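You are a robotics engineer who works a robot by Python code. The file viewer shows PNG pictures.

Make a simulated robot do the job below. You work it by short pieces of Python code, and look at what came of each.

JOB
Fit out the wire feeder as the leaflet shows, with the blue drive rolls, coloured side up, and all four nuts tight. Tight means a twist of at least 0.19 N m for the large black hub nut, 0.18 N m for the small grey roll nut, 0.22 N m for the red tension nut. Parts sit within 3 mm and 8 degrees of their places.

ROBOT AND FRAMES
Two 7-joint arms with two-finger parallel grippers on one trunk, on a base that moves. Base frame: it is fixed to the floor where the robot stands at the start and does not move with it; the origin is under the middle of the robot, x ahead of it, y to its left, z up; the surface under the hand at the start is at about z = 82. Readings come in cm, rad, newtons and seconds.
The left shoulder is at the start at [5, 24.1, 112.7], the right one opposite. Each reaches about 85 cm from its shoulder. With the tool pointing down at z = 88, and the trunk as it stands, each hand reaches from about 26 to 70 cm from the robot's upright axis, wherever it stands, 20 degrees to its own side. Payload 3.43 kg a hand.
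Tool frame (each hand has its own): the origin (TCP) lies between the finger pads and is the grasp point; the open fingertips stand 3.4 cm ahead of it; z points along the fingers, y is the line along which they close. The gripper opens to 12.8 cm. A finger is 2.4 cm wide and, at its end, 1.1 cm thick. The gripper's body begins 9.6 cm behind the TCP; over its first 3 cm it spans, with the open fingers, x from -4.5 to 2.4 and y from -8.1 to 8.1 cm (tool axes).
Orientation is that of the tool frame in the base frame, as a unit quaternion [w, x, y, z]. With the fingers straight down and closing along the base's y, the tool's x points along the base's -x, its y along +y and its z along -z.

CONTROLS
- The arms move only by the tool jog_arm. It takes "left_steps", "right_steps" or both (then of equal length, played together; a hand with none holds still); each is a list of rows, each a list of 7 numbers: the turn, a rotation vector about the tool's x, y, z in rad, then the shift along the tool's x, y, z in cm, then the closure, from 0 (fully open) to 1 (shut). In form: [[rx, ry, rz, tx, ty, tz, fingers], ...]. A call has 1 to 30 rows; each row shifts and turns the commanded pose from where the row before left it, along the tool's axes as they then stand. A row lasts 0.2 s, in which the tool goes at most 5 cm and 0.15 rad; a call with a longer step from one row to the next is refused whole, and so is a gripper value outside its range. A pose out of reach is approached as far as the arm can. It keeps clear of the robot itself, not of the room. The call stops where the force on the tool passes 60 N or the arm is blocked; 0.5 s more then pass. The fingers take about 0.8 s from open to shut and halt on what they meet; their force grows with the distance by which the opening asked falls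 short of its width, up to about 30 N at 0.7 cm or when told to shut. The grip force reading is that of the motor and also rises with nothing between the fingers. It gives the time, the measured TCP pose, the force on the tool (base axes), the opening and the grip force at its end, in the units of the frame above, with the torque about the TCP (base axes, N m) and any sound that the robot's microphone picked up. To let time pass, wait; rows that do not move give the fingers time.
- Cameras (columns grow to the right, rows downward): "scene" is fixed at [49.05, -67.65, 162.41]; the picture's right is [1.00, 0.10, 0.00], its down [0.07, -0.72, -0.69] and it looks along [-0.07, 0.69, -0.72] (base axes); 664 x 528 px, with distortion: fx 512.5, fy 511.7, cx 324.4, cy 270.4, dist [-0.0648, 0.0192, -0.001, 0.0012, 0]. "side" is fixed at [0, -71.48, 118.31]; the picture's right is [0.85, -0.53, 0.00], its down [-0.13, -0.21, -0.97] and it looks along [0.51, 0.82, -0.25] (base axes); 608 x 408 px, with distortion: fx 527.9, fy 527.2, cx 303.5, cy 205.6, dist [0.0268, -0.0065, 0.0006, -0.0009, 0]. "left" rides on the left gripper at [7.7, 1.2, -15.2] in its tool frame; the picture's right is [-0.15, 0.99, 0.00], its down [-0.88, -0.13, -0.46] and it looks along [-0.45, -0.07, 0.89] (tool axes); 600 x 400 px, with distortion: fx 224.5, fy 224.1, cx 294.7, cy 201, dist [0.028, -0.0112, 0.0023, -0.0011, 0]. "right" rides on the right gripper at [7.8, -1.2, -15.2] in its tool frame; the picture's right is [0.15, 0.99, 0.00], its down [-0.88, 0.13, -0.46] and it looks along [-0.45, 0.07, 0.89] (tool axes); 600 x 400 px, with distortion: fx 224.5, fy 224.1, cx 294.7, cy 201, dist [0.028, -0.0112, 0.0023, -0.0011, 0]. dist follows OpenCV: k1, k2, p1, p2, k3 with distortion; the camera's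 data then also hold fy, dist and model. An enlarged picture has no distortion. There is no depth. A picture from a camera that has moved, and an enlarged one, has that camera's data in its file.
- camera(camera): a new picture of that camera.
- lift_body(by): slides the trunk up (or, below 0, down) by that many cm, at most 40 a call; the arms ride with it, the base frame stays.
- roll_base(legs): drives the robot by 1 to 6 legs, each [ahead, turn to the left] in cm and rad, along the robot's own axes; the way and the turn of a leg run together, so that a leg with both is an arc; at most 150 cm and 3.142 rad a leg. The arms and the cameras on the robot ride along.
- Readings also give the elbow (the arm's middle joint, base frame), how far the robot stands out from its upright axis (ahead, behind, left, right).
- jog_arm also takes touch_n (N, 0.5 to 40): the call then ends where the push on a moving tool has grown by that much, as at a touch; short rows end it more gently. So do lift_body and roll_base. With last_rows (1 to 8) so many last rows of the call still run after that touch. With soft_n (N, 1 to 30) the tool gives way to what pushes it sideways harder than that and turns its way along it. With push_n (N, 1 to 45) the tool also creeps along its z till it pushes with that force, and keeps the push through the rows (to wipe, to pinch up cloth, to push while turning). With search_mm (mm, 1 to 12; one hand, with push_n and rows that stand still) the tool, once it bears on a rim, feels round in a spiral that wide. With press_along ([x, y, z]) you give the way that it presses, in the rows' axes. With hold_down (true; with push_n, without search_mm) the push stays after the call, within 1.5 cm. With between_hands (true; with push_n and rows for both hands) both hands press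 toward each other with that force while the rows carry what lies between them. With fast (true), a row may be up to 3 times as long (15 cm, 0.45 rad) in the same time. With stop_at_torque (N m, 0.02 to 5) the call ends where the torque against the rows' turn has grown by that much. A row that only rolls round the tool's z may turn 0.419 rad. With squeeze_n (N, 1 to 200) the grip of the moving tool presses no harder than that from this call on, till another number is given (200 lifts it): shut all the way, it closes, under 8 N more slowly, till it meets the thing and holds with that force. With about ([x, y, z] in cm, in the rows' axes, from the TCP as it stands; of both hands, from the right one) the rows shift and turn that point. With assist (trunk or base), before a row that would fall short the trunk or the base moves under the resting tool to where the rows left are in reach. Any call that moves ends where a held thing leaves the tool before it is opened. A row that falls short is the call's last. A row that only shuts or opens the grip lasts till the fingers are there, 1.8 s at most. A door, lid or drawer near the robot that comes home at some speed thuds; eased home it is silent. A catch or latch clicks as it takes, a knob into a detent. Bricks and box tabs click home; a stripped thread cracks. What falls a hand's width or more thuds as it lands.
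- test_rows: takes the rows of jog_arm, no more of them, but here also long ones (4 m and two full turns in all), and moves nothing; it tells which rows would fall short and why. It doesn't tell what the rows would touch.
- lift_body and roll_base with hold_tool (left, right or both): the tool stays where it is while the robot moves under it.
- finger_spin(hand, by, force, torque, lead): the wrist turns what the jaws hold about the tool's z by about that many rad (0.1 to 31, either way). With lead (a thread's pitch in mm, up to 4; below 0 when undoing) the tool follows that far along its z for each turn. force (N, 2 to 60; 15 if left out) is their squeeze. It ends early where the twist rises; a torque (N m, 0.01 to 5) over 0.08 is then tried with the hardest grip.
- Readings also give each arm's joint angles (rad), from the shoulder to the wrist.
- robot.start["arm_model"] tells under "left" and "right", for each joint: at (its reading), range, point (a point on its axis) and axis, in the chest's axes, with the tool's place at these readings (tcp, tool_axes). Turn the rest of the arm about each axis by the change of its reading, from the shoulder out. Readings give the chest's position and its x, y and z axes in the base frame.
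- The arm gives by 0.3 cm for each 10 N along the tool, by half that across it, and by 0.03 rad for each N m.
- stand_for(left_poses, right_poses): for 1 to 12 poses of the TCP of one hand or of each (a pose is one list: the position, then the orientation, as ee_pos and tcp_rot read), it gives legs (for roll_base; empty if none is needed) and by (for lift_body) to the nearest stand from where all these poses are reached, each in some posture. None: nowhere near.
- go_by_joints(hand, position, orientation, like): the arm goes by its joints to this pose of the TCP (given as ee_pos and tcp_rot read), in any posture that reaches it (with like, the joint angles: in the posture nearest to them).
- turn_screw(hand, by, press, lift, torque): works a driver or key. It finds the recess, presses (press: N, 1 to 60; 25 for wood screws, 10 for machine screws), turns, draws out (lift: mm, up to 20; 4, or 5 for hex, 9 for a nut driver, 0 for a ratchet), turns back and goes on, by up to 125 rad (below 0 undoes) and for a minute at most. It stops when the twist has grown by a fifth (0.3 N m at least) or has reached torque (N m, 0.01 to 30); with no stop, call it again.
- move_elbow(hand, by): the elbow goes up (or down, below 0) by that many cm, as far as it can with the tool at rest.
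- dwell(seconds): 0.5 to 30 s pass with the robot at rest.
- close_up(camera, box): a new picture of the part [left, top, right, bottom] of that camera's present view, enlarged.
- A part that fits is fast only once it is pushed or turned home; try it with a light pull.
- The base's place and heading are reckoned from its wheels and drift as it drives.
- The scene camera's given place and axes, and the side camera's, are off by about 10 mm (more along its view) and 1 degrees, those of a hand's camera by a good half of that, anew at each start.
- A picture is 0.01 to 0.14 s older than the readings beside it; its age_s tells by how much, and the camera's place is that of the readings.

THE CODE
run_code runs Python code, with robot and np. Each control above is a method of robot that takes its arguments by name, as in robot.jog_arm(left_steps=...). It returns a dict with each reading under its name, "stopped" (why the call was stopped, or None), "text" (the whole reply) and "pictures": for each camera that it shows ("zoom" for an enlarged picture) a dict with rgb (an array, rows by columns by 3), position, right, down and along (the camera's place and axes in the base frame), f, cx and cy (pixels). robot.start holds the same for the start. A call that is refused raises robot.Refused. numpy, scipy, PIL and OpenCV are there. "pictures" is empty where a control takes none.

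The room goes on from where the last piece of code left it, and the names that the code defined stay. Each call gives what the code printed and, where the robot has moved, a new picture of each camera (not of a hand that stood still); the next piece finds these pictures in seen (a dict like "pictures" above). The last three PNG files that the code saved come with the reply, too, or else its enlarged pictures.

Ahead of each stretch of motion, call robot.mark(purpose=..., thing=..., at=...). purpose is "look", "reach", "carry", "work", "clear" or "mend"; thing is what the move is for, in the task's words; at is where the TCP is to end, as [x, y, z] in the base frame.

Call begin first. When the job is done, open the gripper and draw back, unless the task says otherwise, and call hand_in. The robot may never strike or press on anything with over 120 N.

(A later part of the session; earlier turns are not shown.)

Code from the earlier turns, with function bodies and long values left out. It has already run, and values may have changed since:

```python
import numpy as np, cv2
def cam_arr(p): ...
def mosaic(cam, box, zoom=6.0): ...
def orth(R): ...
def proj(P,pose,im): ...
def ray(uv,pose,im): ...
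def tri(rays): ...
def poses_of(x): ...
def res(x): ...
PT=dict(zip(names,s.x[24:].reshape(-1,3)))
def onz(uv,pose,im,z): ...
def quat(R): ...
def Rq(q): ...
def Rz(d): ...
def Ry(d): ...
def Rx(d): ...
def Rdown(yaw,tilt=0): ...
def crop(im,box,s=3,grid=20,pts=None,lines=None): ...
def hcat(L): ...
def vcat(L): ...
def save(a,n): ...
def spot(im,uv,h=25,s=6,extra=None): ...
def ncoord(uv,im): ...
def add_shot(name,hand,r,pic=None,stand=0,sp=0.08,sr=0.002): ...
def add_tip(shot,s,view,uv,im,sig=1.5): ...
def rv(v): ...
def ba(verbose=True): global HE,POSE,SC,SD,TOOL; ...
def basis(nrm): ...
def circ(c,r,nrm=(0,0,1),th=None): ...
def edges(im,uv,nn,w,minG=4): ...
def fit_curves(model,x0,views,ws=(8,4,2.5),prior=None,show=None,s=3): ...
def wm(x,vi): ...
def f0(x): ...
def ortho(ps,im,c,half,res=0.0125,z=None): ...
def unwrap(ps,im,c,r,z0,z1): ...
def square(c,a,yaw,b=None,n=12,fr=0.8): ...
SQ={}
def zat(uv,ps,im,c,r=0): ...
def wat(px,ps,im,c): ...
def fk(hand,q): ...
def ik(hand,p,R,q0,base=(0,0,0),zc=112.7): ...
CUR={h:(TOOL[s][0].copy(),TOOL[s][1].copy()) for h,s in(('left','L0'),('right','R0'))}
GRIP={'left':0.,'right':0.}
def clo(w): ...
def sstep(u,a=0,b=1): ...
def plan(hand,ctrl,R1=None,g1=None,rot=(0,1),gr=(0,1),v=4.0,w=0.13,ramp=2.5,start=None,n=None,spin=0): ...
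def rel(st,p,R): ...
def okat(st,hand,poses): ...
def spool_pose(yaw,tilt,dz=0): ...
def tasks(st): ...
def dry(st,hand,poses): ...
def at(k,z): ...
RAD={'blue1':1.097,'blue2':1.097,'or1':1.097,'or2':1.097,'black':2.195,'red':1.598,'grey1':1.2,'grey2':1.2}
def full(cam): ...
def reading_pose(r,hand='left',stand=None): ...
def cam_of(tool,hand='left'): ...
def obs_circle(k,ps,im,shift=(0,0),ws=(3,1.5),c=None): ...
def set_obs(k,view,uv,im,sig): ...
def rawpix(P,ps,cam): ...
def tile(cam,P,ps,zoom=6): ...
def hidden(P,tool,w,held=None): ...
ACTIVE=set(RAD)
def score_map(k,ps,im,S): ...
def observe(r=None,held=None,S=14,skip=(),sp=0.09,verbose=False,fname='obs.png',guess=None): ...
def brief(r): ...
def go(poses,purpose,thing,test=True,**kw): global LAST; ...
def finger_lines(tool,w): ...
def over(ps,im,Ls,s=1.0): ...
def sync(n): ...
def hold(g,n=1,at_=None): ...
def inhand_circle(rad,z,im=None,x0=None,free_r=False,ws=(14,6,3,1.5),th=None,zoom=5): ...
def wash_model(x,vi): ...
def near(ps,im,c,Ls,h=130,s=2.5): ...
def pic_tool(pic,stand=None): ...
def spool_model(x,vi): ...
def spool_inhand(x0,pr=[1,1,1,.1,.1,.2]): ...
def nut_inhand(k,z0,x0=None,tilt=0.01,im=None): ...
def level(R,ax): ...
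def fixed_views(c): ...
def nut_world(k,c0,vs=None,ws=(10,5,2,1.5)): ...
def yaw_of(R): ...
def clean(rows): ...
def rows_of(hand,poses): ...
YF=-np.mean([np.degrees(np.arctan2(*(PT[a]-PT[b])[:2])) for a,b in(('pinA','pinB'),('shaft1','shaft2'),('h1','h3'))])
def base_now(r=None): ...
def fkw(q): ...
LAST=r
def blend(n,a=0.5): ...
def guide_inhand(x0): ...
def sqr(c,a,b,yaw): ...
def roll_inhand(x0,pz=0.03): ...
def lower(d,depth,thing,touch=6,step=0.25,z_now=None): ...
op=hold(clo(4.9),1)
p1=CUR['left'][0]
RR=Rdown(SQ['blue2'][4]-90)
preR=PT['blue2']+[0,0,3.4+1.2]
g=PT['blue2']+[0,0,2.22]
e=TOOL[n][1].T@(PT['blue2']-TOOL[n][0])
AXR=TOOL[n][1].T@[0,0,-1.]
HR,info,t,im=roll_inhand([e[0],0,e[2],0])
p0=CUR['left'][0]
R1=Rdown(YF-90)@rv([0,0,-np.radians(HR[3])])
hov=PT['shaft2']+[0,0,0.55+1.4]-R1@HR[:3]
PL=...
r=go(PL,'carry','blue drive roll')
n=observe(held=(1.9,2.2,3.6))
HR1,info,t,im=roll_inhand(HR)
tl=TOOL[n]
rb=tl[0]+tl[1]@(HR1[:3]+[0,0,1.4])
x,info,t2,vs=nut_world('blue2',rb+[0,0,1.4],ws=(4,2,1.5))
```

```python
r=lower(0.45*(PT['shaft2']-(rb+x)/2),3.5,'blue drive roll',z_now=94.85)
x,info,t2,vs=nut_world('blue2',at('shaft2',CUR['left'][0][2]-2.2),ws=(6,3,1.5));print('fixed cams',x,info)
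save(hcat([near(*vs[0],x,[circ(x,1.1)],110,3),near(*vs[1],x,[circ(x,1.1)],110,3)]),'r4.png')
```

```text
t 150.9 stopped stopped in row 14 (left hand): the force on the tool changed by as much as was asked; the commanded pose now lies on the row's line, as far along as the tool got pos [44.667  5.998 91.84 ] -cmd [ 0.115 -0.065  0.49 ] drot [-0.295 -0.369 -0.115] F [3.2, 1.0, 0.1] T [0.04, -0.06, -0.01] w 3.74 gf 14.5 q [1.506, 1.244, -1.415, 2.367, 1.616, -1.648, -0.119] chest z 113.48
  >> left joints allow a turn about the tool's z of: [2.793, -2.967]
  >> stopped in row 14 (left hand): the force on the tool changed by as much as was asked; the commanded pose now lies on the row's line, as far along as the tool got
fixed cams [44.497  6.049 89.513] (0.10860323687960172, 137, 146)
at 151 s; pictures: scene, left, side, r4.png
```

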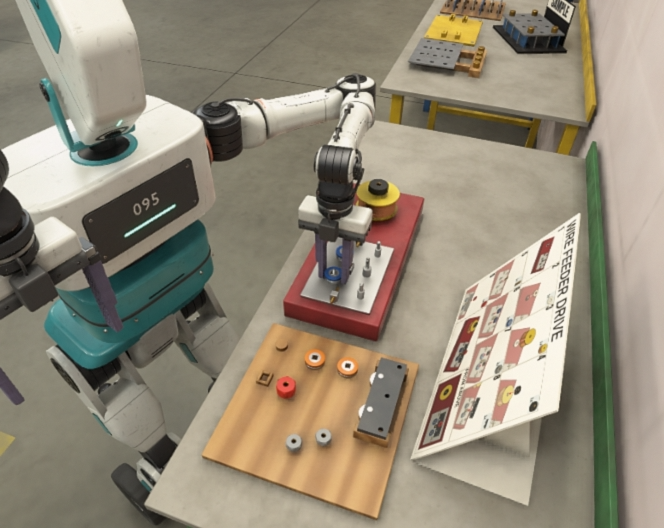

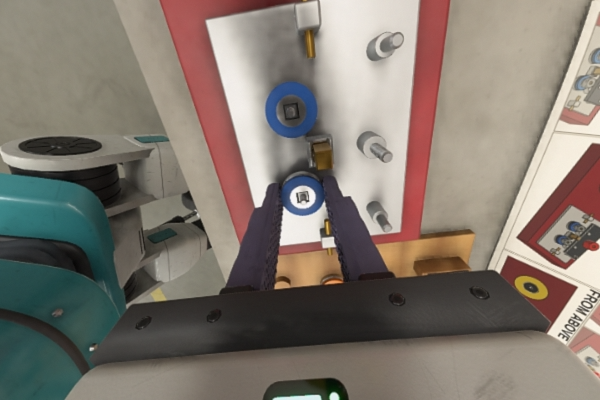

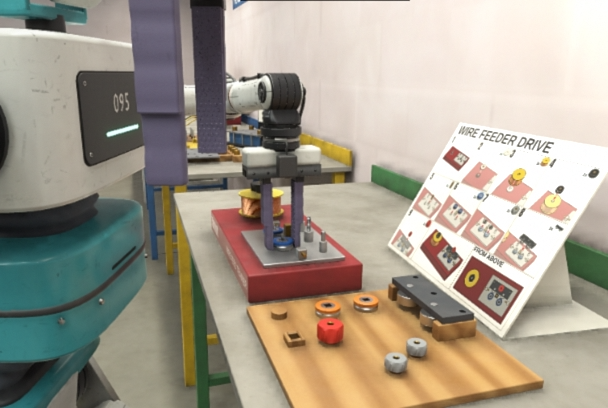

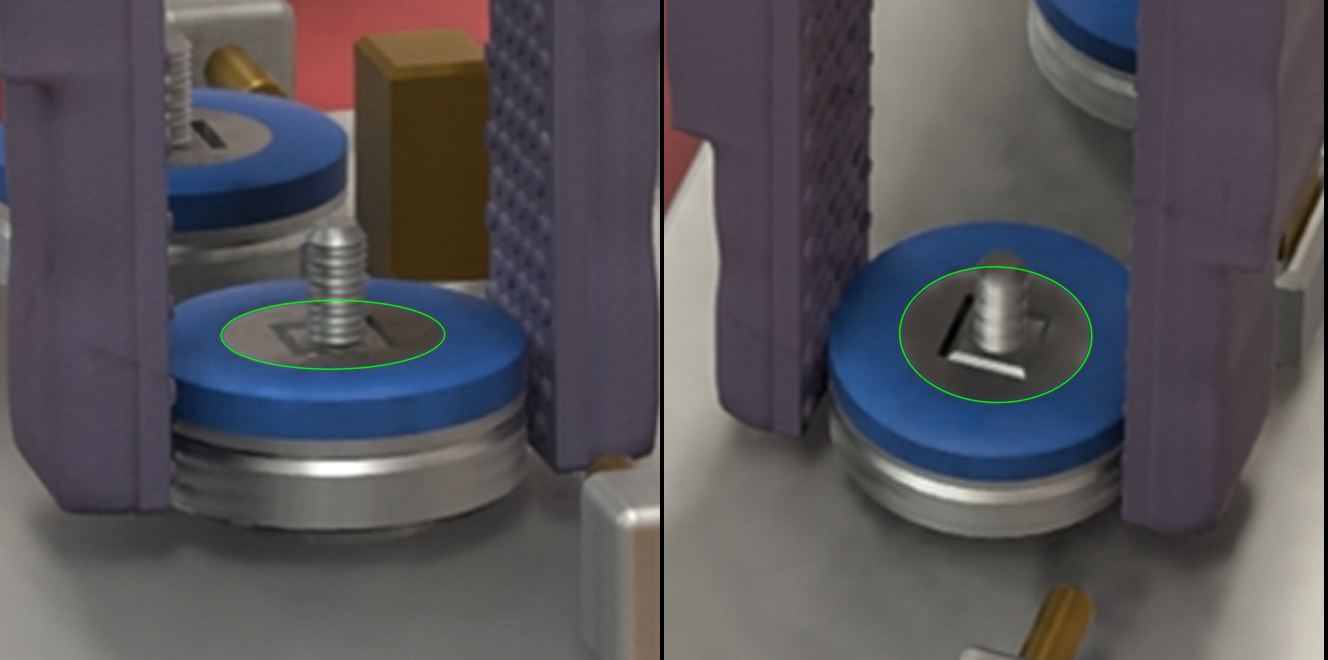

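```python
p0,R0_=CUR['left'];CUR['left']=(np.array([p0[0]-0.09,p0[1]-0.02,91.65]),rv(np.radians([-0.2,-0.2,-0.1]))@R0_);p0,R0_=CUR['left']
op=hold(clo(4.9),1)
r=go(op+plan('left',[p0+[0,0,3.5],p0+[-0.1,-0.5,4.8]],start=op[-1],ramp=1.5,v=3),'clear','blue drive roll')
p1=CUR['left'][0];RN=Rdown(-13.5);preN=PT['grey2']+[0,0,3.4+1.2]
PL=plan('left',[p1+[0,-8,2],preN+[-0.5,9,8],preN+[0,1,4.5],preN+[0,0,2],preN],RN,clo(4.2),rot=(0.04,0.88),gr=(0.1,0.7),ramp=3,w=0.14)
r=go(PL,'reach','grey roll nut')
n=observe()
print('nut in tool',TOOL[n][1].T@(PT['grey2']-TOOL[n][0]))
```

```text
t 152.8 stopped None pos [44.484  5.419 96.55 ] -cmd [ 0.123 -0.124  0.1  ] drot [-0.095 -0.169 -0.015] F [-0.1, 0.5, 0.3] T [0.0, 0.0, -0.02] w 4.93 gf 0.0 q [1.6, 1.201, -1.326, 2.334, 1.763, -1.756, -0.087] chest z 113.48
  >> left joints allow a turn about the tool's z of: [2.793, -2.967]
t 156.5 stopped None pos [ 45.35  -27.365  89.59 ] -cmd [0.288 0.059 0.069] drot [0.383 0.3   0.018] F [-0.3, 0.2, -0.2] T [0.03, 0.0, -0.02] w 4.23 gf 0.2 q [1.578, 0.101, -1.566, 1.204, 1.583, -1.585, 1.463] chest z 112.72
  >> left joints allow a turn about the tool's z of: [4.363, -1.396]
L20 ['grey1', 'grey2', 'h1', 'h2', 'or1', 'or2', 'red'] max res 0.15 | tool [ 45.176 -27.489  89.591] minus cmd [ 0.114 -0.064  0.07 ] rot deg [ 0.381  0.398 -0.007] | vs reading [-0.042  0.007 -0.026] [-0.002  0.098 -0.021]
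nut in tool [0.084 0.016 4.667]
at 157 s; pictures: scene, left, side, obs.png
```

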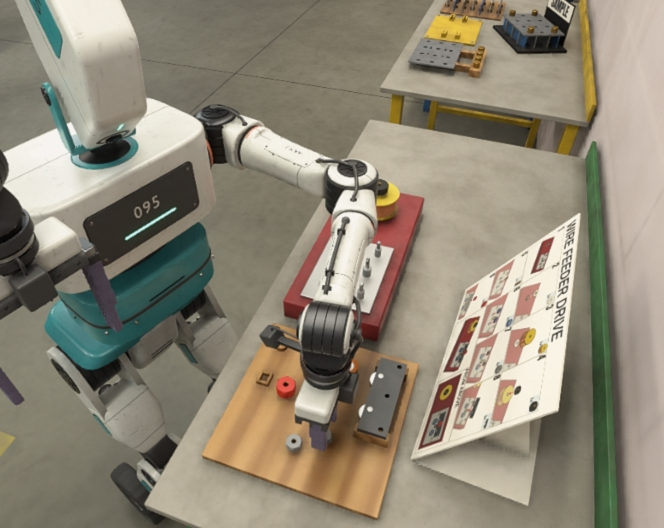

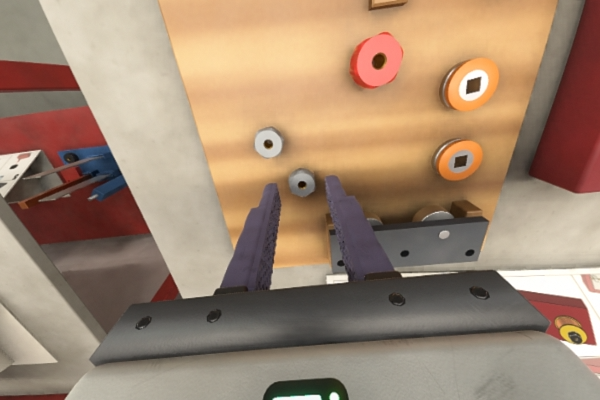

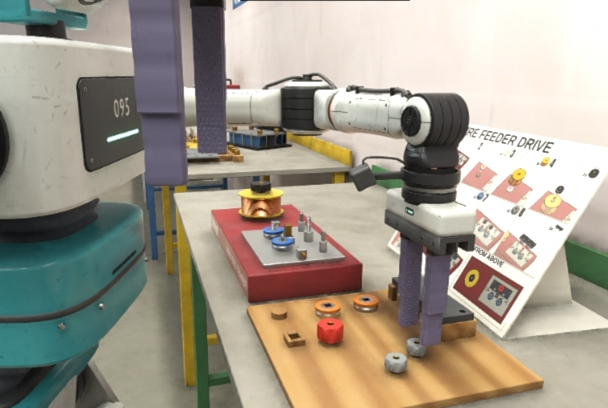

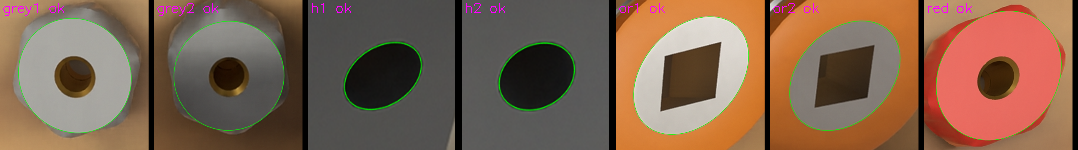

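```python
blend(n,0.5)
g=PT['grey2']+[0,0,2.2]
PL=plan('left',[g+[0,0,1.2],g],RN,clo(3.7),v=1.4,ramp=1.5)
r=go(PL+hold(1.0,1,PL[-1]),'reach','grey roll nut',squeeze_n=12)
ACTIVE.discard('grey2')
n=observe(held=(1.4,2.2,4))
e=TOOL[n][1].T@(PT['grey2']-TOOL[n][0]);AXN=TOOL[n][1].T@[0,0,-1.];print('expected',e,AXN)
def nut_inhand2(k,x0,pz=0.05,ws=(8,4,2,1.5)):
    im=tile('left',[0.3,0,x0[2]],HE['left'],6)
    x,info,t=fit_curves(lambda x,vi:[circ(x[:3],RAD[k])],x0,[(HE['left'],im)],ws=ws,prior=[1,1,pz]);return x,info,t,im
HN,info,t,im=nut_inhand2('grey2',[e[0],0,e[2]]);print(HN,info);save(hcat([im['rgb'],t]),'n1.png')
```

```text
t 158.5 stopped None pos [ 45.327 -27.444  87.07 ] -cmd [ 0.262 -0.021 -0.054] drot [-0.1    0.128 -0.1  ] F [-0.1, 0.5, 0.1] T [-0.02, 0.0, 0.01] w 2.69 gf 9.7 q [1.536, 0.108, -1.583, 1.218, 1.545, -1.543, 1.468] chest z 112.72
  >> left joints allow a turn about the tool's z of: [4.363, -1.396]
L21 ['grey1', 'or1', 'or2', 'red'] max res 0.18 | tool [ 45.126 -27.457  87.122] minus cmd [ 0.061 -0.034 -0.002] rot deg [-0.093  0.07  -0.121] | vs reading [-0.014  0.025 -0.012] [ 0.007 -0.058 -0.019]
expected [0.066 0.021 2.198] [-0.001  0.002  1.   ]
[0.083 0.002 2.151] (0.08735229842776236, 67, 73)
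at 159 s; pictures: scene, left, side, obs.png, n1.png
```

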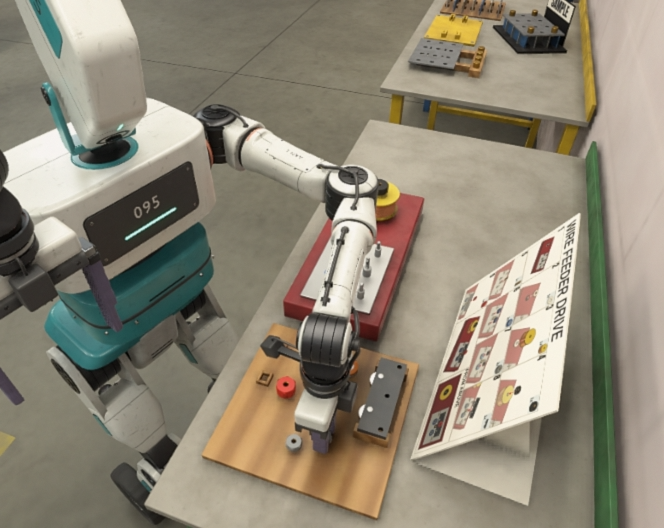

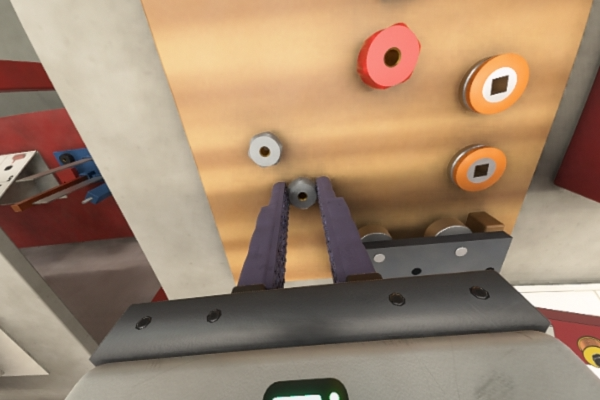

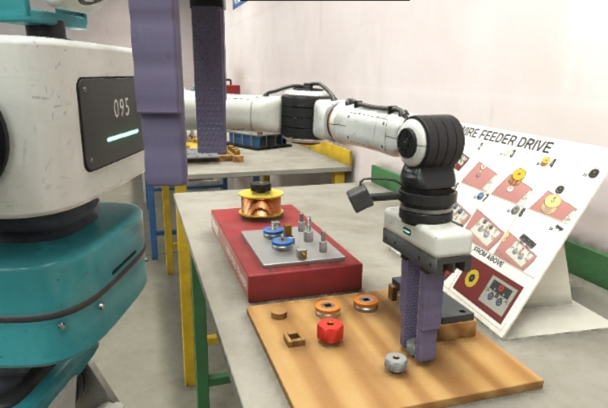

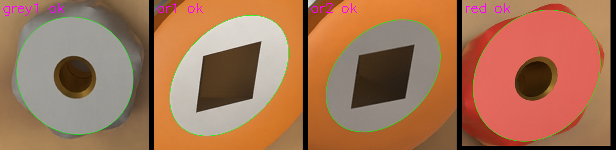

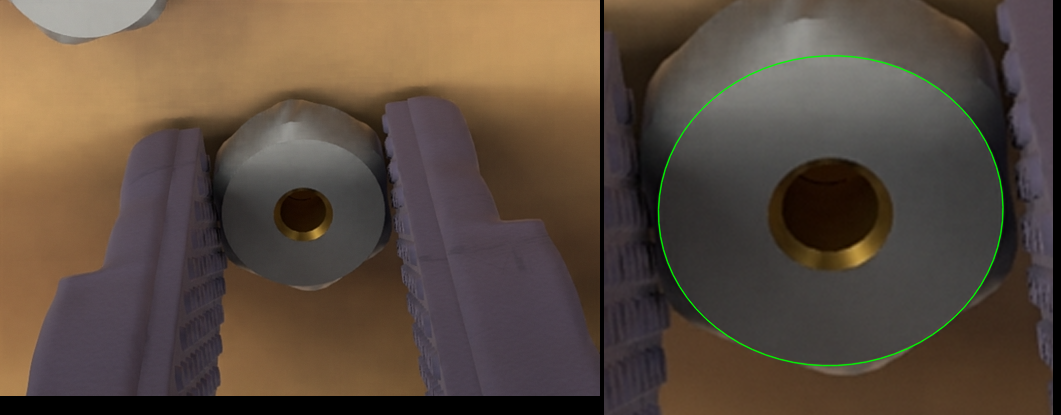

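```python
blend(n,0.7);p0=CUR['left'][0]
R1=Rdown(66)
hov=PT['shaft1']+[0,0,0.5+1.8]-R1@HN
PL=plan('left',[p0+[0,0,5],p0+[0,3,10],p0+[1,20,12.5],hov+[0,-3,4.5],hov+[0,0,3],hov+[0,0,1.5],hov],R1,rot=(.12,.9),ramp=3.5,w=0.14)
r=go(PL,'carry','grey roll nut')
def hover_check(k,tgt,h):
    global n,HN1,nb,x,vs
    n=observe(held=(RAD[k]+.2,HN[2],HN[2]+h))
    HN1,info,t,im=nut_inhand2(k,HN,0.01,ws=(4,2,1.5));tl=TOOL[n];nb=tl[0]+tl[1]@(HN1+[0,0,h]);print(HN1,'nut bottom',nb,'target',PT[tgt])
    x,info,t2,vs=nut_world(k,nb+[0,0,h],ws=(3,2,1.5));print('fixed cams',x,info)
    Ls=[circ(x,RAD[k])];save(hcat([near(*vs[0],nb,Ls,100,3),near(*vs[1],nb,Ls,100,3),t]),'n2.png')
hover_check('grey2','shaft1',1.8)
```

```text
t 162.7 stopped None pos [46.269 12.953 95.15 ] -cmd [-0.119  0.05   0.042] drot [-0.192 -0.124  0.151] F [-0.4, 0.2, 0.3] T [0.0, -0.01, 0.06] w 2.66 gf 9.7 q [1.682, 1.506, -1.433, 2.372, 1.756, -1.735, 2.632] chest z 112.68
  >> left joints allow a turn about the tool's z of: [5.585, -0.349]
L22 ['pinB', 'shaft2', 'stud'] max res 0.09 | tool [46.17  12.874 95.126] minus cmd [-0.218 -0.029  0.017] rot deg [-0.186 -0.123  0.206] | vs reading [-0.042  0.016  0.027] [0.007 0.001 0.048]
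[0.088 0.003 2.151] nut bottom [46.14  12.782 91.175] target [46.352 12.828 90.654]
fixed cams [46.122 12.801 92.933] (0.19862027129693624, 112, 146)
at 163 s; pictures: scene, left, side, obs.png, n2.png
```

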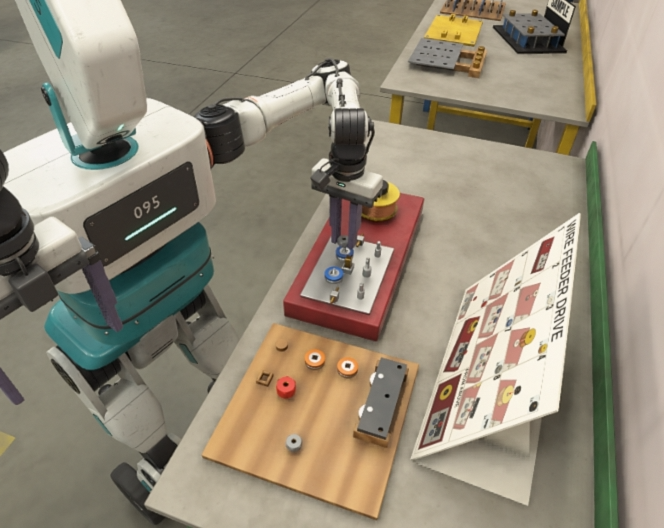

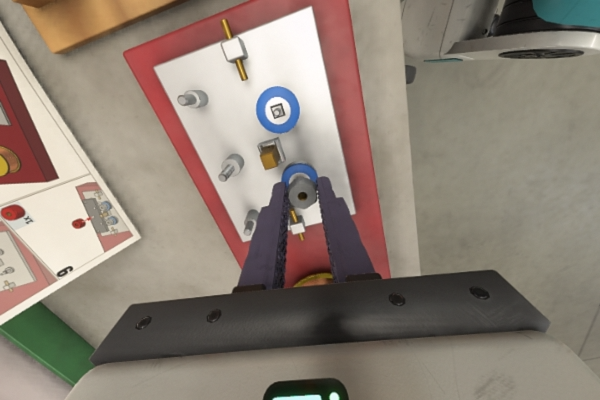

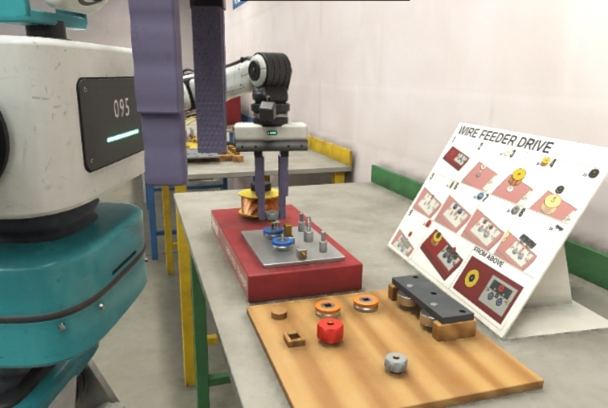

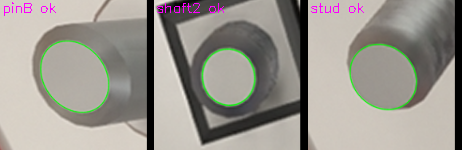

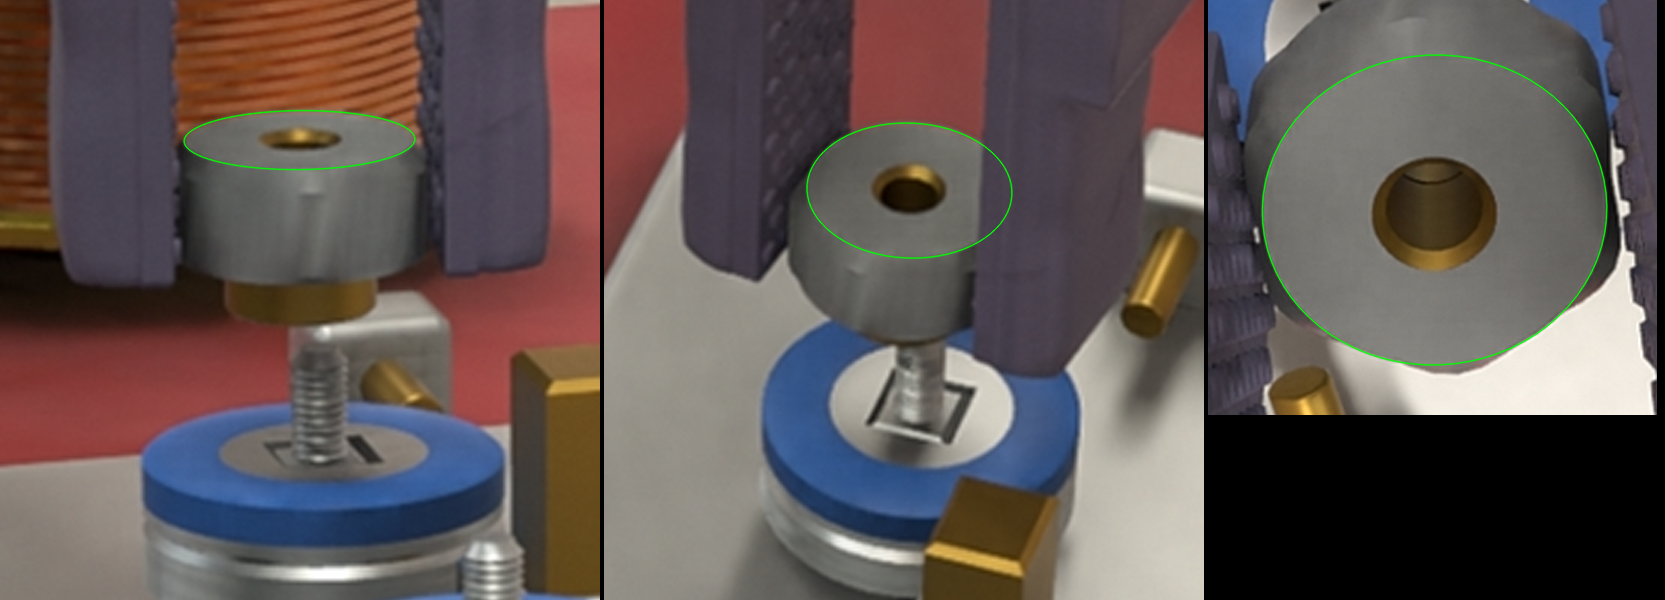

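```python
r=lower(0.8*(PT['shaft1']-(nb+x)/2),1.65,'grey roll nut',touch=3,step=0.15,z_now=95.1)
x,info,t2,vs=nut_world('grey2',at('shaft1',CUR['left'][0][2]-2.2),ws=(6,3,1.5));print('fixed cams',x,info)
HN1,info,t,im=nut_inhand2('grey2',HN,0.01,ws=(4,2,1.5));print(HN1)
save(hcat([near(*vs[0],x-[0,0,1],[circ(x,1.2)],100,3),near(*vs[1],x-[0,0,1],[circ(x,1.2)],100,3),t]),'n3.png')
```

```text
t 165.2 stopped stopped in row 10 (left hand): the force on the tool changed by as much as was asked; the commanded pose now lies on the row's line, as far along as the tool got pos [46.531 12.943 93.9  ] -cmd [0.143 0.04  0.45 ] drot [-0.193 -0.124  0.221] F [-0.6, 0.6, 0.2] T [0.03, 0.0, -0.01] w 2.66 gf 9.9 q [1.651, 1.515, -1.452, 2.374, 1.716, -1.702, 2.62] chest z 112.68
  >> left joints allow a turn about the tool's z of: [5.585, -0.349]
  >> stopped in row 10 (left hand): the force on the tool changed by as much as was asked; the commanded pose now lies on the row's line, as far along as the tool got
fixed cams [46.344 12.826 91.647] (0.11136516321007889, 120, 146)
[0.086 0.002 2.152]
at 165 s; pictures: scene, left, side, n3.png
```

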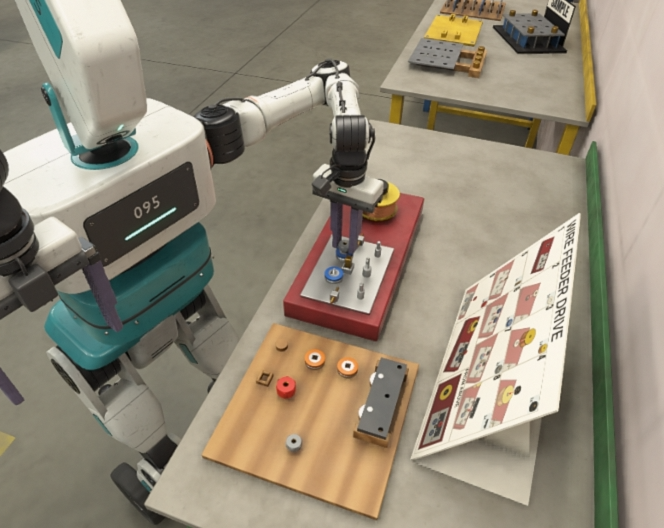

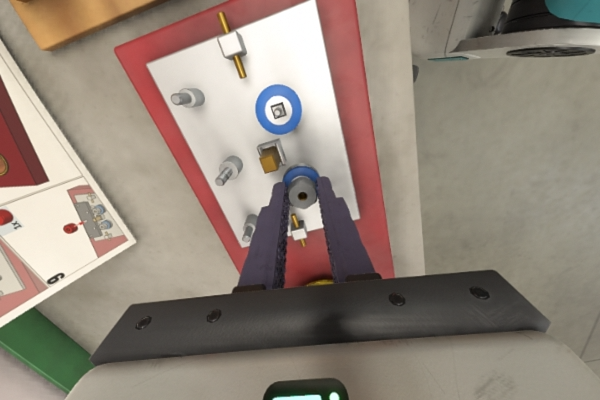

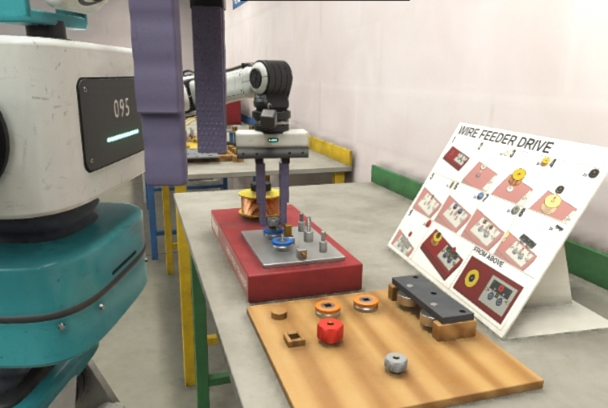

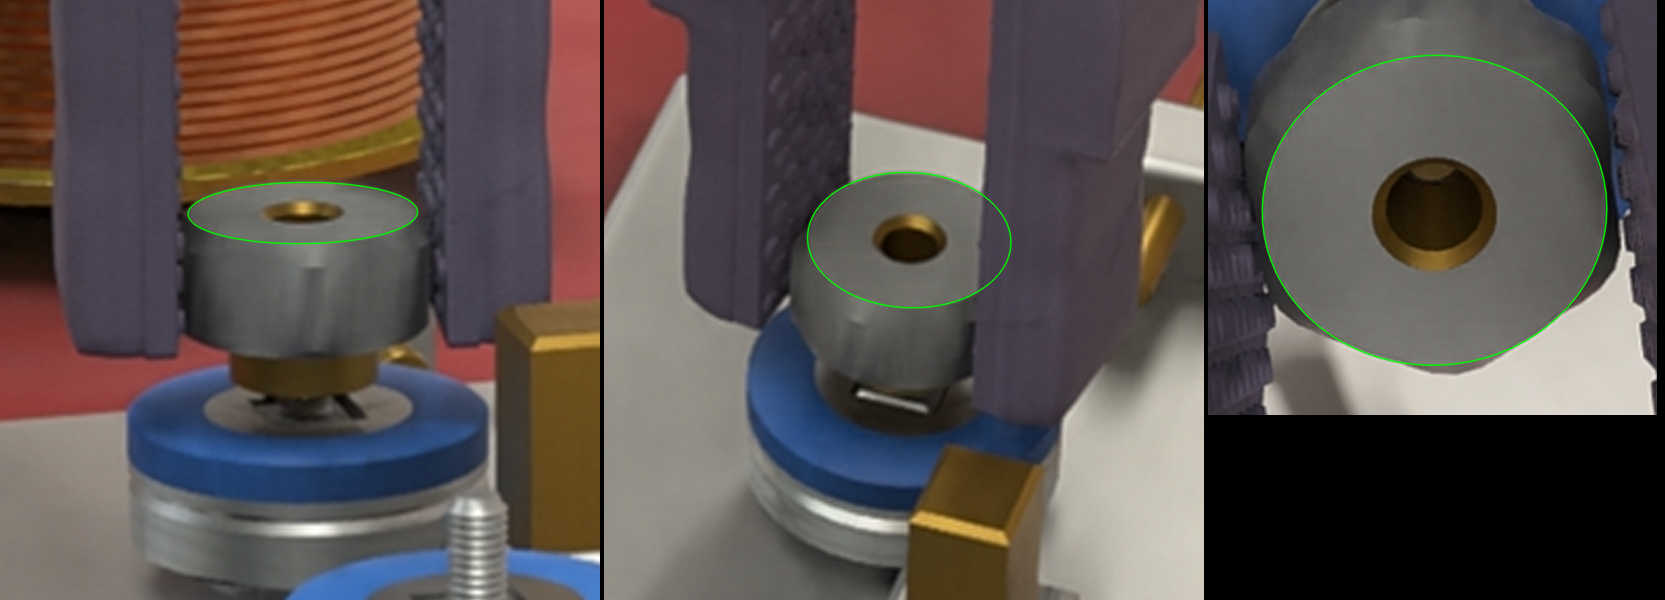

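```python
def turn_steps(total,vmax=0.36):
    s=np.sign(total);T=abs(total);N=int(np.ceil(T/vmax+1.6));t=np.arange(N)+.5;sp=np.minimum(1,np.minimum(t,N-t)/1.6)
    return list(s*sp/sp.sum()*T)
def stroke(total,thing,about=None,close=True,push=2.5,stop=0.1,sq=12,vmax=0.36):
    global LAST
    rows=([[0,0,0,0,0,0,1.0]] if close else [])+[[0,0,float(a),0,0,0,1.0] for a in turn_steps(total,vmax)]
    kw=dict(stop_at_torque=stop,squeeze_n=sq)
    if push: kw['push_n']=push
    if about is not None: kw['about']=[float(about[0]),float(about[1]),0.]
    p,R=CUR['left'];robot.mark(purpose='work',thing=thing,at=[float(v) for v in p])
    z0=LAST['left_ee_pos'][2];r=robot.jog_arm(left_steps=rows,**kw);LAST=r;GRIP['left']=1.0
    done=total
    if r['stopped']: done=np.radians((yaw_of(R)-yaw_of(reading_pose(r)[1])+5)%360-5)
    R2=R@rv([0,0,done]);a=np.zeros(3) if about is None else np.r_[about[:2],0]
    CUR['left']=(p+R@a-R2@a+[0,0,r['left_ee_pos'][2]-z0],R2);brief(r);print('turned',done,'yaw now',yaw_of(R2),'elbow',r['left_elbow']);return r,done
CUR['left'][0][2]=91.647+2.17
r,TURN=stroke(5.25,'grey roll nut',about=HN1,close=False,push=3.5,vmax=0.32)
x,info,t2,vs=nut_world('grey2',x-[0,0,.08],ws=(3,2,1.5));print('fixed cams',x,info)
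HN1,info,t,im=nut_inhand2('grey2',HN,0.05,ws=(4,2,1.5));print(HN1)
save(hcat([near(*vs[0],x-[0,0,1],[circ(x,1.2)],100,3),near(*vs[1],x-[0,0,1],[circ(x,1.2)],100,3),t]),'n3.png')
```

```text
t 169.3 stopped None pos [46.451 12.944 93.74 ] -cmd [0.148 0.046 0.083] drot [ 0.     0.    -0.135] F [0.3, 0.6, 2.8] T [0.0, 0.01, 0.04] w 2.66 gf 9.7 q [1.388, 1.508, -1.185, 2.374, 1.709, -1.719, -2.63] chest z 112.68
  >> left joints allow a turn about the tool's z of: [0.349, -5.585]
turned 5.25 yaw now 125.19715755631782 elbow [41.23, 42.61, 112.63]
fixed cams [46.355 12.832 91.558] (0.15018703182088233, 63, 146)
[0.078 0.002 2.156]
at 169 s; pictures: scene, left, side, n3.png
```

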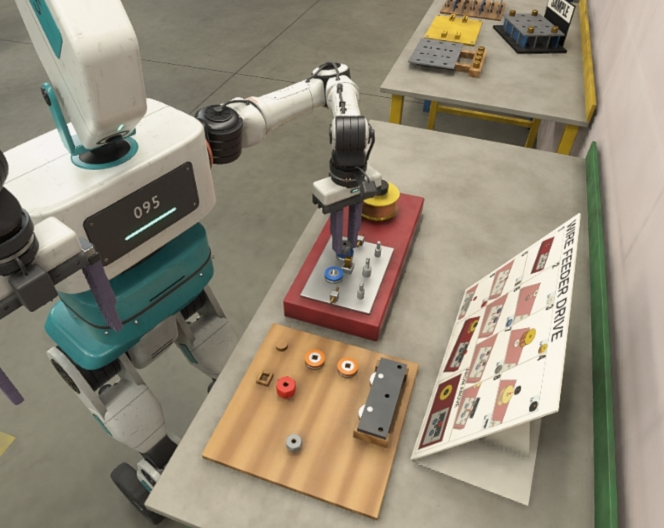

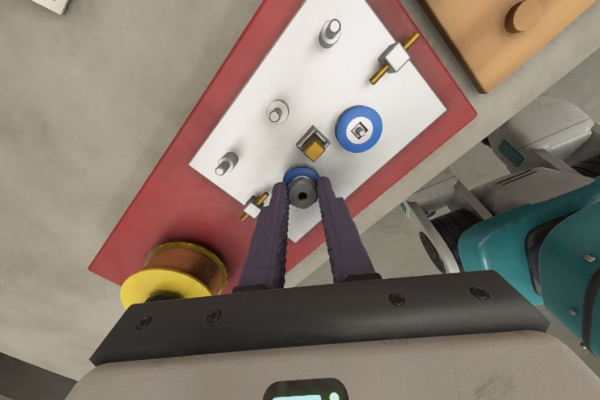

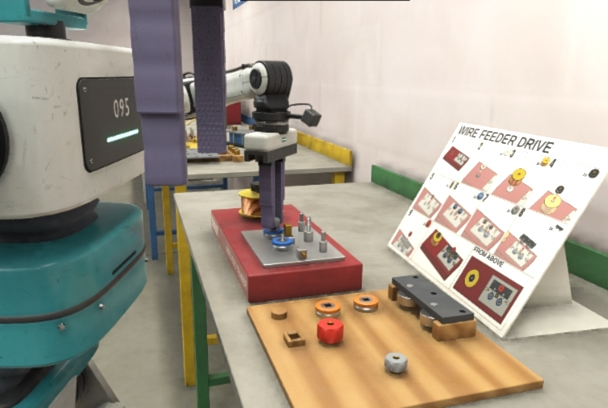

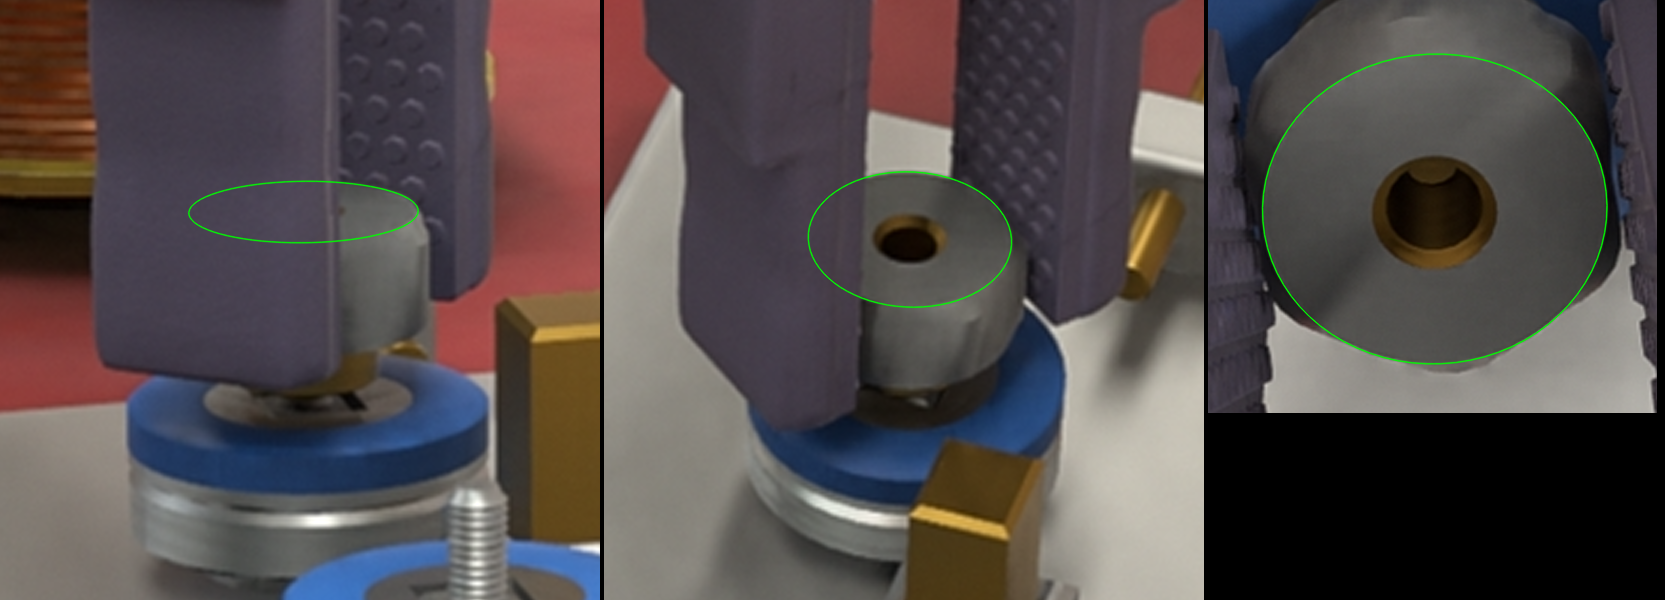

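```python
def swing_back(total,thing,w,lift=0.0,shift=(0,0,0),dz=0.0):
    p,R=CUR['left'];g=clo(w);pn=p+np.asarray(shift,float);Z=np.array([0,0,1.])
    PL=[(p,R,g),(pn+Z*lift*0.55,R@rv([0,0,-0.05]),g),(pn+Z*(lift if lift else dz),R@rv([0,0,-0.19]),g)]
    mid=total-0.19-(0.19 if lift else 0);N=int(np.ceil(mid/0.4+0.6+(0 if lift else .7)));sp=np.ones(N);sp[0]=0.7
    if lift: sp[-1]=0.7
    else: sp[-2]=0.7;sp[-1]=0.3
    for a in np.cumsum(sp)/sp.sum()*mid: PL.append((PL[2][0],R@rv([0,0,-0.19-a]),g))
    if lift: PL+=[(pn+Z*(lift*0.55+dz*.45),R@rv([0,0,-total+0.05]),g),(pn+Z*dz,R@rv([0,0,-total]),g)]
    return go(PL,'work',thing)
r=swing_back(5.25,'grey roll nut',3.4,1.25,CUR['left'][1]@[0.078,0,0],0.1)
HN1,info,t,im=nut_inhand2('grey2',[0,0,2.17],0.3);print('open',HN1,info);T=[t]
assert np.hypot(*HN1[:2])<0.15 and abs(HN1[2]-2.17)<0.3
r,d=stroke(5.25,'grey roll nut');TURN+=d
x,info,t2,vs=nut_world('grey2',x-[0,0,.08],ws=(3,2,1.5));print('fixed cams',x,info)
HN1,info,t,im=nut_inhand2('grey2',HN1,0.1,ws=(4,2,1.5));print(HN1)
save(hcat([near(*vs[0],x-[0,0,1],[circ(x,1.2)],100,2.2),near(*vs[1],x-[0,0,1],[circ(x,1.2)],100,2.2)]+T+[t]),'n3.png')
```

```text
t 173.9 stopped None pos [46.36  12.844 93.83 ] -cmd [0.012 0.01  0.073] drot [-0.193 -0.124  0.221] F [0.1, 0.1, -0.2] T [-0.04, -0.01, -0.01] w 3.46 gf 0.1 q [1.239, 1.501, -1.04, 2.377, 1.698, -1.724, 2.63] chest z 112.79
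  >> left joints allow a turn about the tool's z of: [5.585, -0.349]
open [-0.049 -0.044  2.194] (0.08169499028978447, 66, 73)
t 178.8 stopped None pos [46.42  12.834 93.72 ] -cmd [ 0.072 -0.     0.073] drot [ 0.146 -0.464  0.02 ] F [3.7, 0.9, 2.8] T [0.0, -0.02, -0.01] w 2.63 gf 10.5 q [1.058, 1.489, -0.855, 2.379, 1.684, -1.74, -2.618] chest z 112.79
  >> left joints allow a turn about the tool's z of: [0.349, -5.585]
turned 5.25 yaw now 125.19715755631782 elbow [41.32, 42.39, 112.0]
fixed cams [46.354 12.836 91.473] (0.1603374800516182, 65, 146)
[-0.031 -0.004  2.165]
at 179 s; pictures: scene, side, n3.png
```

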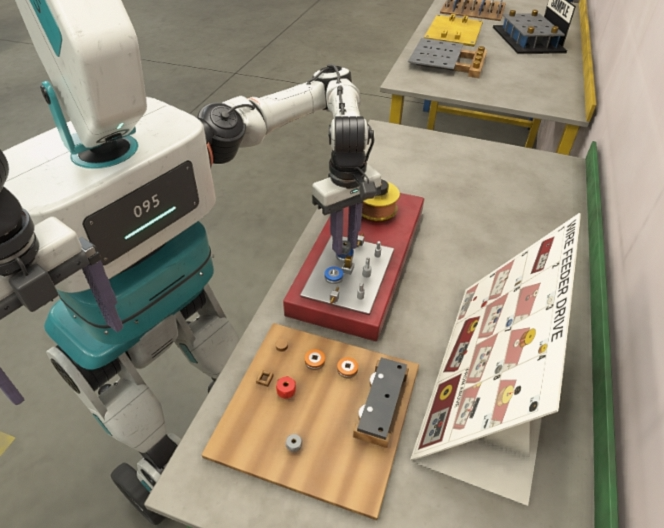

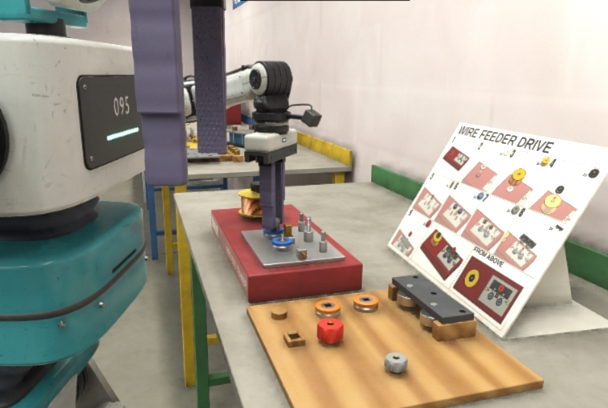

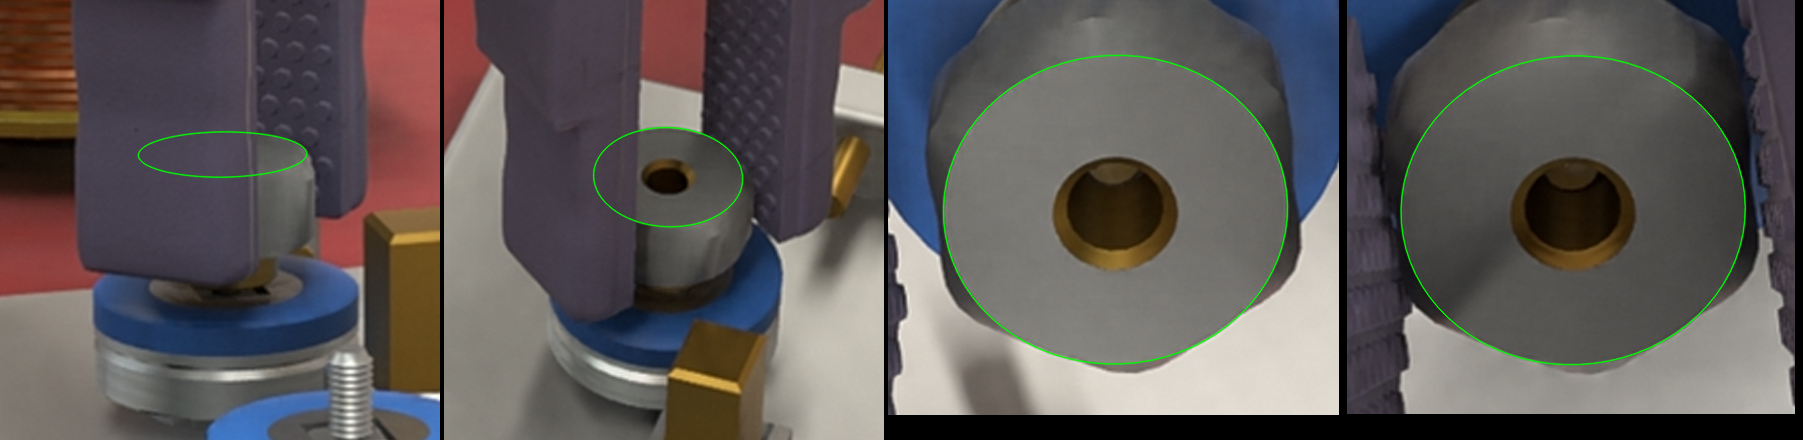

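```python
for i in range(2):
    r=swing_back(5.25,'grey roll nut',3.4,1.4,[0.04,0.01,0] if i==0 else [0,0,0],0.1)
    HN1,info,t,im=nut_inhand2('grey2',[0,0,2.17],0.3);print('open',HN1,info)
    assert np.hypot(*HN1[:2])<0.15 and abs(HN1[2]-2.17)<0.3
    r,d=stroke(5.25,'grey roll nut');TURN+=d
    x,info,t2,vs=nut_world('grey2',x-[0,0,.08],ws=(3,2,1.5));print('fixed cams',x,info,'total',TURN)
    if r['stopped']: break
HN1,info,t,im=nut_inhand2('grey2',HN1,0.1,ws=(4,2,1.5));print(HN1)
save(hcat([near(*vs[0],x-[0,0,1],[circ(x,1.2)],100,2.2),near(*vs[1],x-[0,0,1],[circ(x,1.2)],100,2.2),t]),'n3.png')
```

```text
t 183.2 stopped None pos [46.45  12.814 93.75 ] -cmd [ 0.062 -0.03   0.003] drot [0.    0.    0.158] F [0.5, -0.9, 0.2] T [0.0, -0.01, 0.03] w 3.43 gf 0.1 q [1.047, 1.489, -0.85, 2.372, 1.688, -1.738, 2.627] chest z 112.89
  >> left joints allow a turn about the tool's z of: [5.585, -0.349]
open [-0.05   0.025  2.244] (0.08953612118727644, 66, 73)
t 188.2 stopped None pos [46.44  12.854 93.67 ] -cmd [0.052 0.01  0.003] drot [-0.208 -0.15   0.122] F [0.1, -1.2, 0.9] T [0.0, -0.01, 0.04] w 2.67 gf 11.1 q [0.902, 1.484, -0.702, 2.375, 1.679, -1.747, -2.623] chest z 112.89
  >> left joints allow a turn about the tool's z of: [0.349, -5.585]
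turned 5.25 yaw now 125.19715755631782 elbow [41.46, 42.48, 111.78]
fixed cams [46.356 12.832 91.387] (0.15132725746631023, 64, 146) total 15.75
t 192.4 stopped None pos [46.401 12.894 93.56 ] -cmd [ 0.013  0.05  -0.207] drot [ 0.028 -0.255 -0.193] F [-0.7, -0.4, -0.4] T [0.01, -0.01, 0.0] w 3.46 gf 0.0 q [0.878, 1.48, -0.677, 2.379, 1.674, -1.754, 2.627] chest z 112.89
  >> left joints allow a turn about the tool's z of: [5.585, -0.349]
open [ 0.026 -0.085  2.21 ] (0.08706917526163035, 67, 73)
t 197.3 stopped None pos [46.42  12.884 93.57 ] -cmd [ 0.033  0.04  -0.207] drot [-0.208 -0.15  -0.135] F [-0.1, 0.7, 0.7] T [0.0, -0.02, -0.01] w 2.67 gf 10.5 q [0.764, 1.473, -0.557, 2.379, 1.672, -1.761, -2.625] chest z 112.89
  >> left joints allow a turn about the tool's z of: [0.349, -5.585]
turned 5.25 yaw now 125.19715755631782 elbow [41.57, 42.21, 111.05]
fixed cams [46.353 12.825 91.314] (0.16124369145505388, 65, 146) total 21.0
[0.034 0.004 2.231]
at 197 s; pictures: scene, side, n3.png
```

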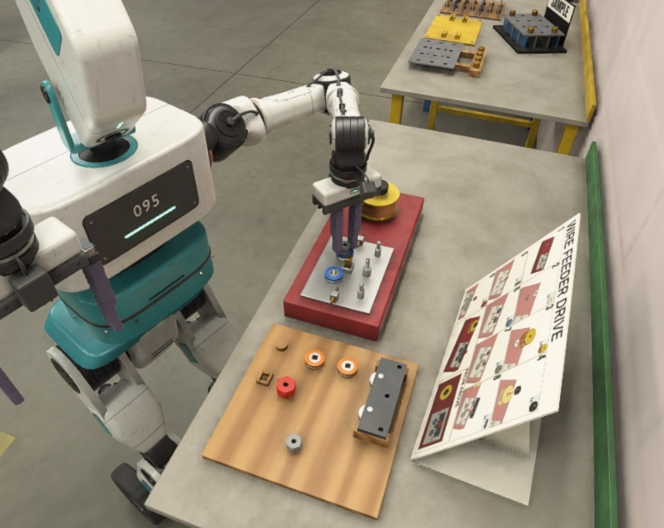

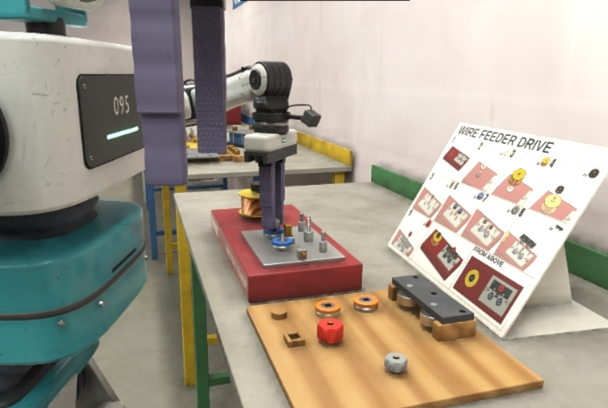

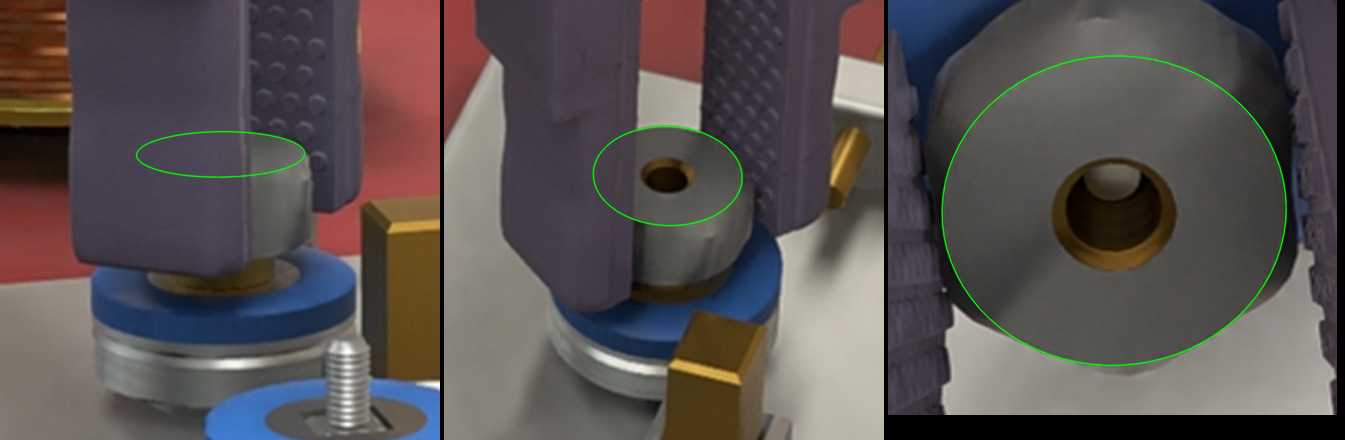

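```python
CUR['left'][0][2]=91.314+2.23-0.03
r=swing_back(3.5,'grey roll nut',3.4,1.4,[0,0,0],0.0)
HN1,info,t,im=nut_inhand2('grey2',[0,0,2.17],0.3);print('open',HN1,info)
assert np.hypot(*HN1[:2])<0.15 and abs(HN1[2]-2.17)<0.3
T=[t]
r,d=stroke(3.5,'grey roll nut',push=None,vmax=0.2,stop=0.1);TURN+=d
x,info,t2,vs=nut_world('grey2',x-[0,0,.02],ws=(3,2,1.5));print('fixed cams',x,info,'total',TURN)
HN1,info,t,im=nut_inhand2('grey2',HN1,0.1,ws=(4,2,1.5));print(HN1)
save(hcat([near(*vs[0],x-[0,0,1],[circ(x,1.2)],100,2.2),near(*vs[1],x-[0,0,1],[circ(x,1.2)],100,2.2)]+T+[t]),'n3.png')
```

```text
t 201.0 stopped None pos [46.43  12.824 93.58 ] -cmd [ 0.042 -0.02   0.066] drot [ 0.075 -0.143 -0.081] F [-1.0, -0.7, 0.3] T [0.01, -0.03, 0.01] w 3.39 gf 0.1 q [0.782, 1.463, -0.576, 2.374, 1.669, -1.773, 0.876] chest z 112.89
  >> left joints allow a turn about the tool's z of: [3.84, -2.094]
open [ 0.06  -0.018  2.214] (0.13917020340847802, 60, 73)
t 203.8 stopped stopped in row 9 (left hand): the torque grew by the amount asked; the commanded pose is now the measured one pos [46.39  12.824 93.59 ] -cmd [ 0.002 -0.02   0.066] drot [ 0.24 -0.09  0.  ] F [-0.3, 0.0, 1.1] T [0.03, -0.04, -0.03] w 2.59 gf 9.6 q [0.759, 1.456, -0.55, 2.374, 1.665, -1.782, -0.162] chest z 112.9
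  >> left joints allow a turn about the tool's z of: [2.793, -3.142]
  >> stopped in row 9 (left hand): the torque grew by the amount asked; the commanded pose is now the measured one
turned 1.0439181564564588 yaw now -94.0797186699267 elbow [41.58, 42.04, 110.38]
fixed cams [46.348 12.825 91.296] (0.11853962060330447, 114, 146) total 22.04391815645646
[0.022 0.004 2.217]
at 204 s; pictures: scene, left, side, n3.png
```

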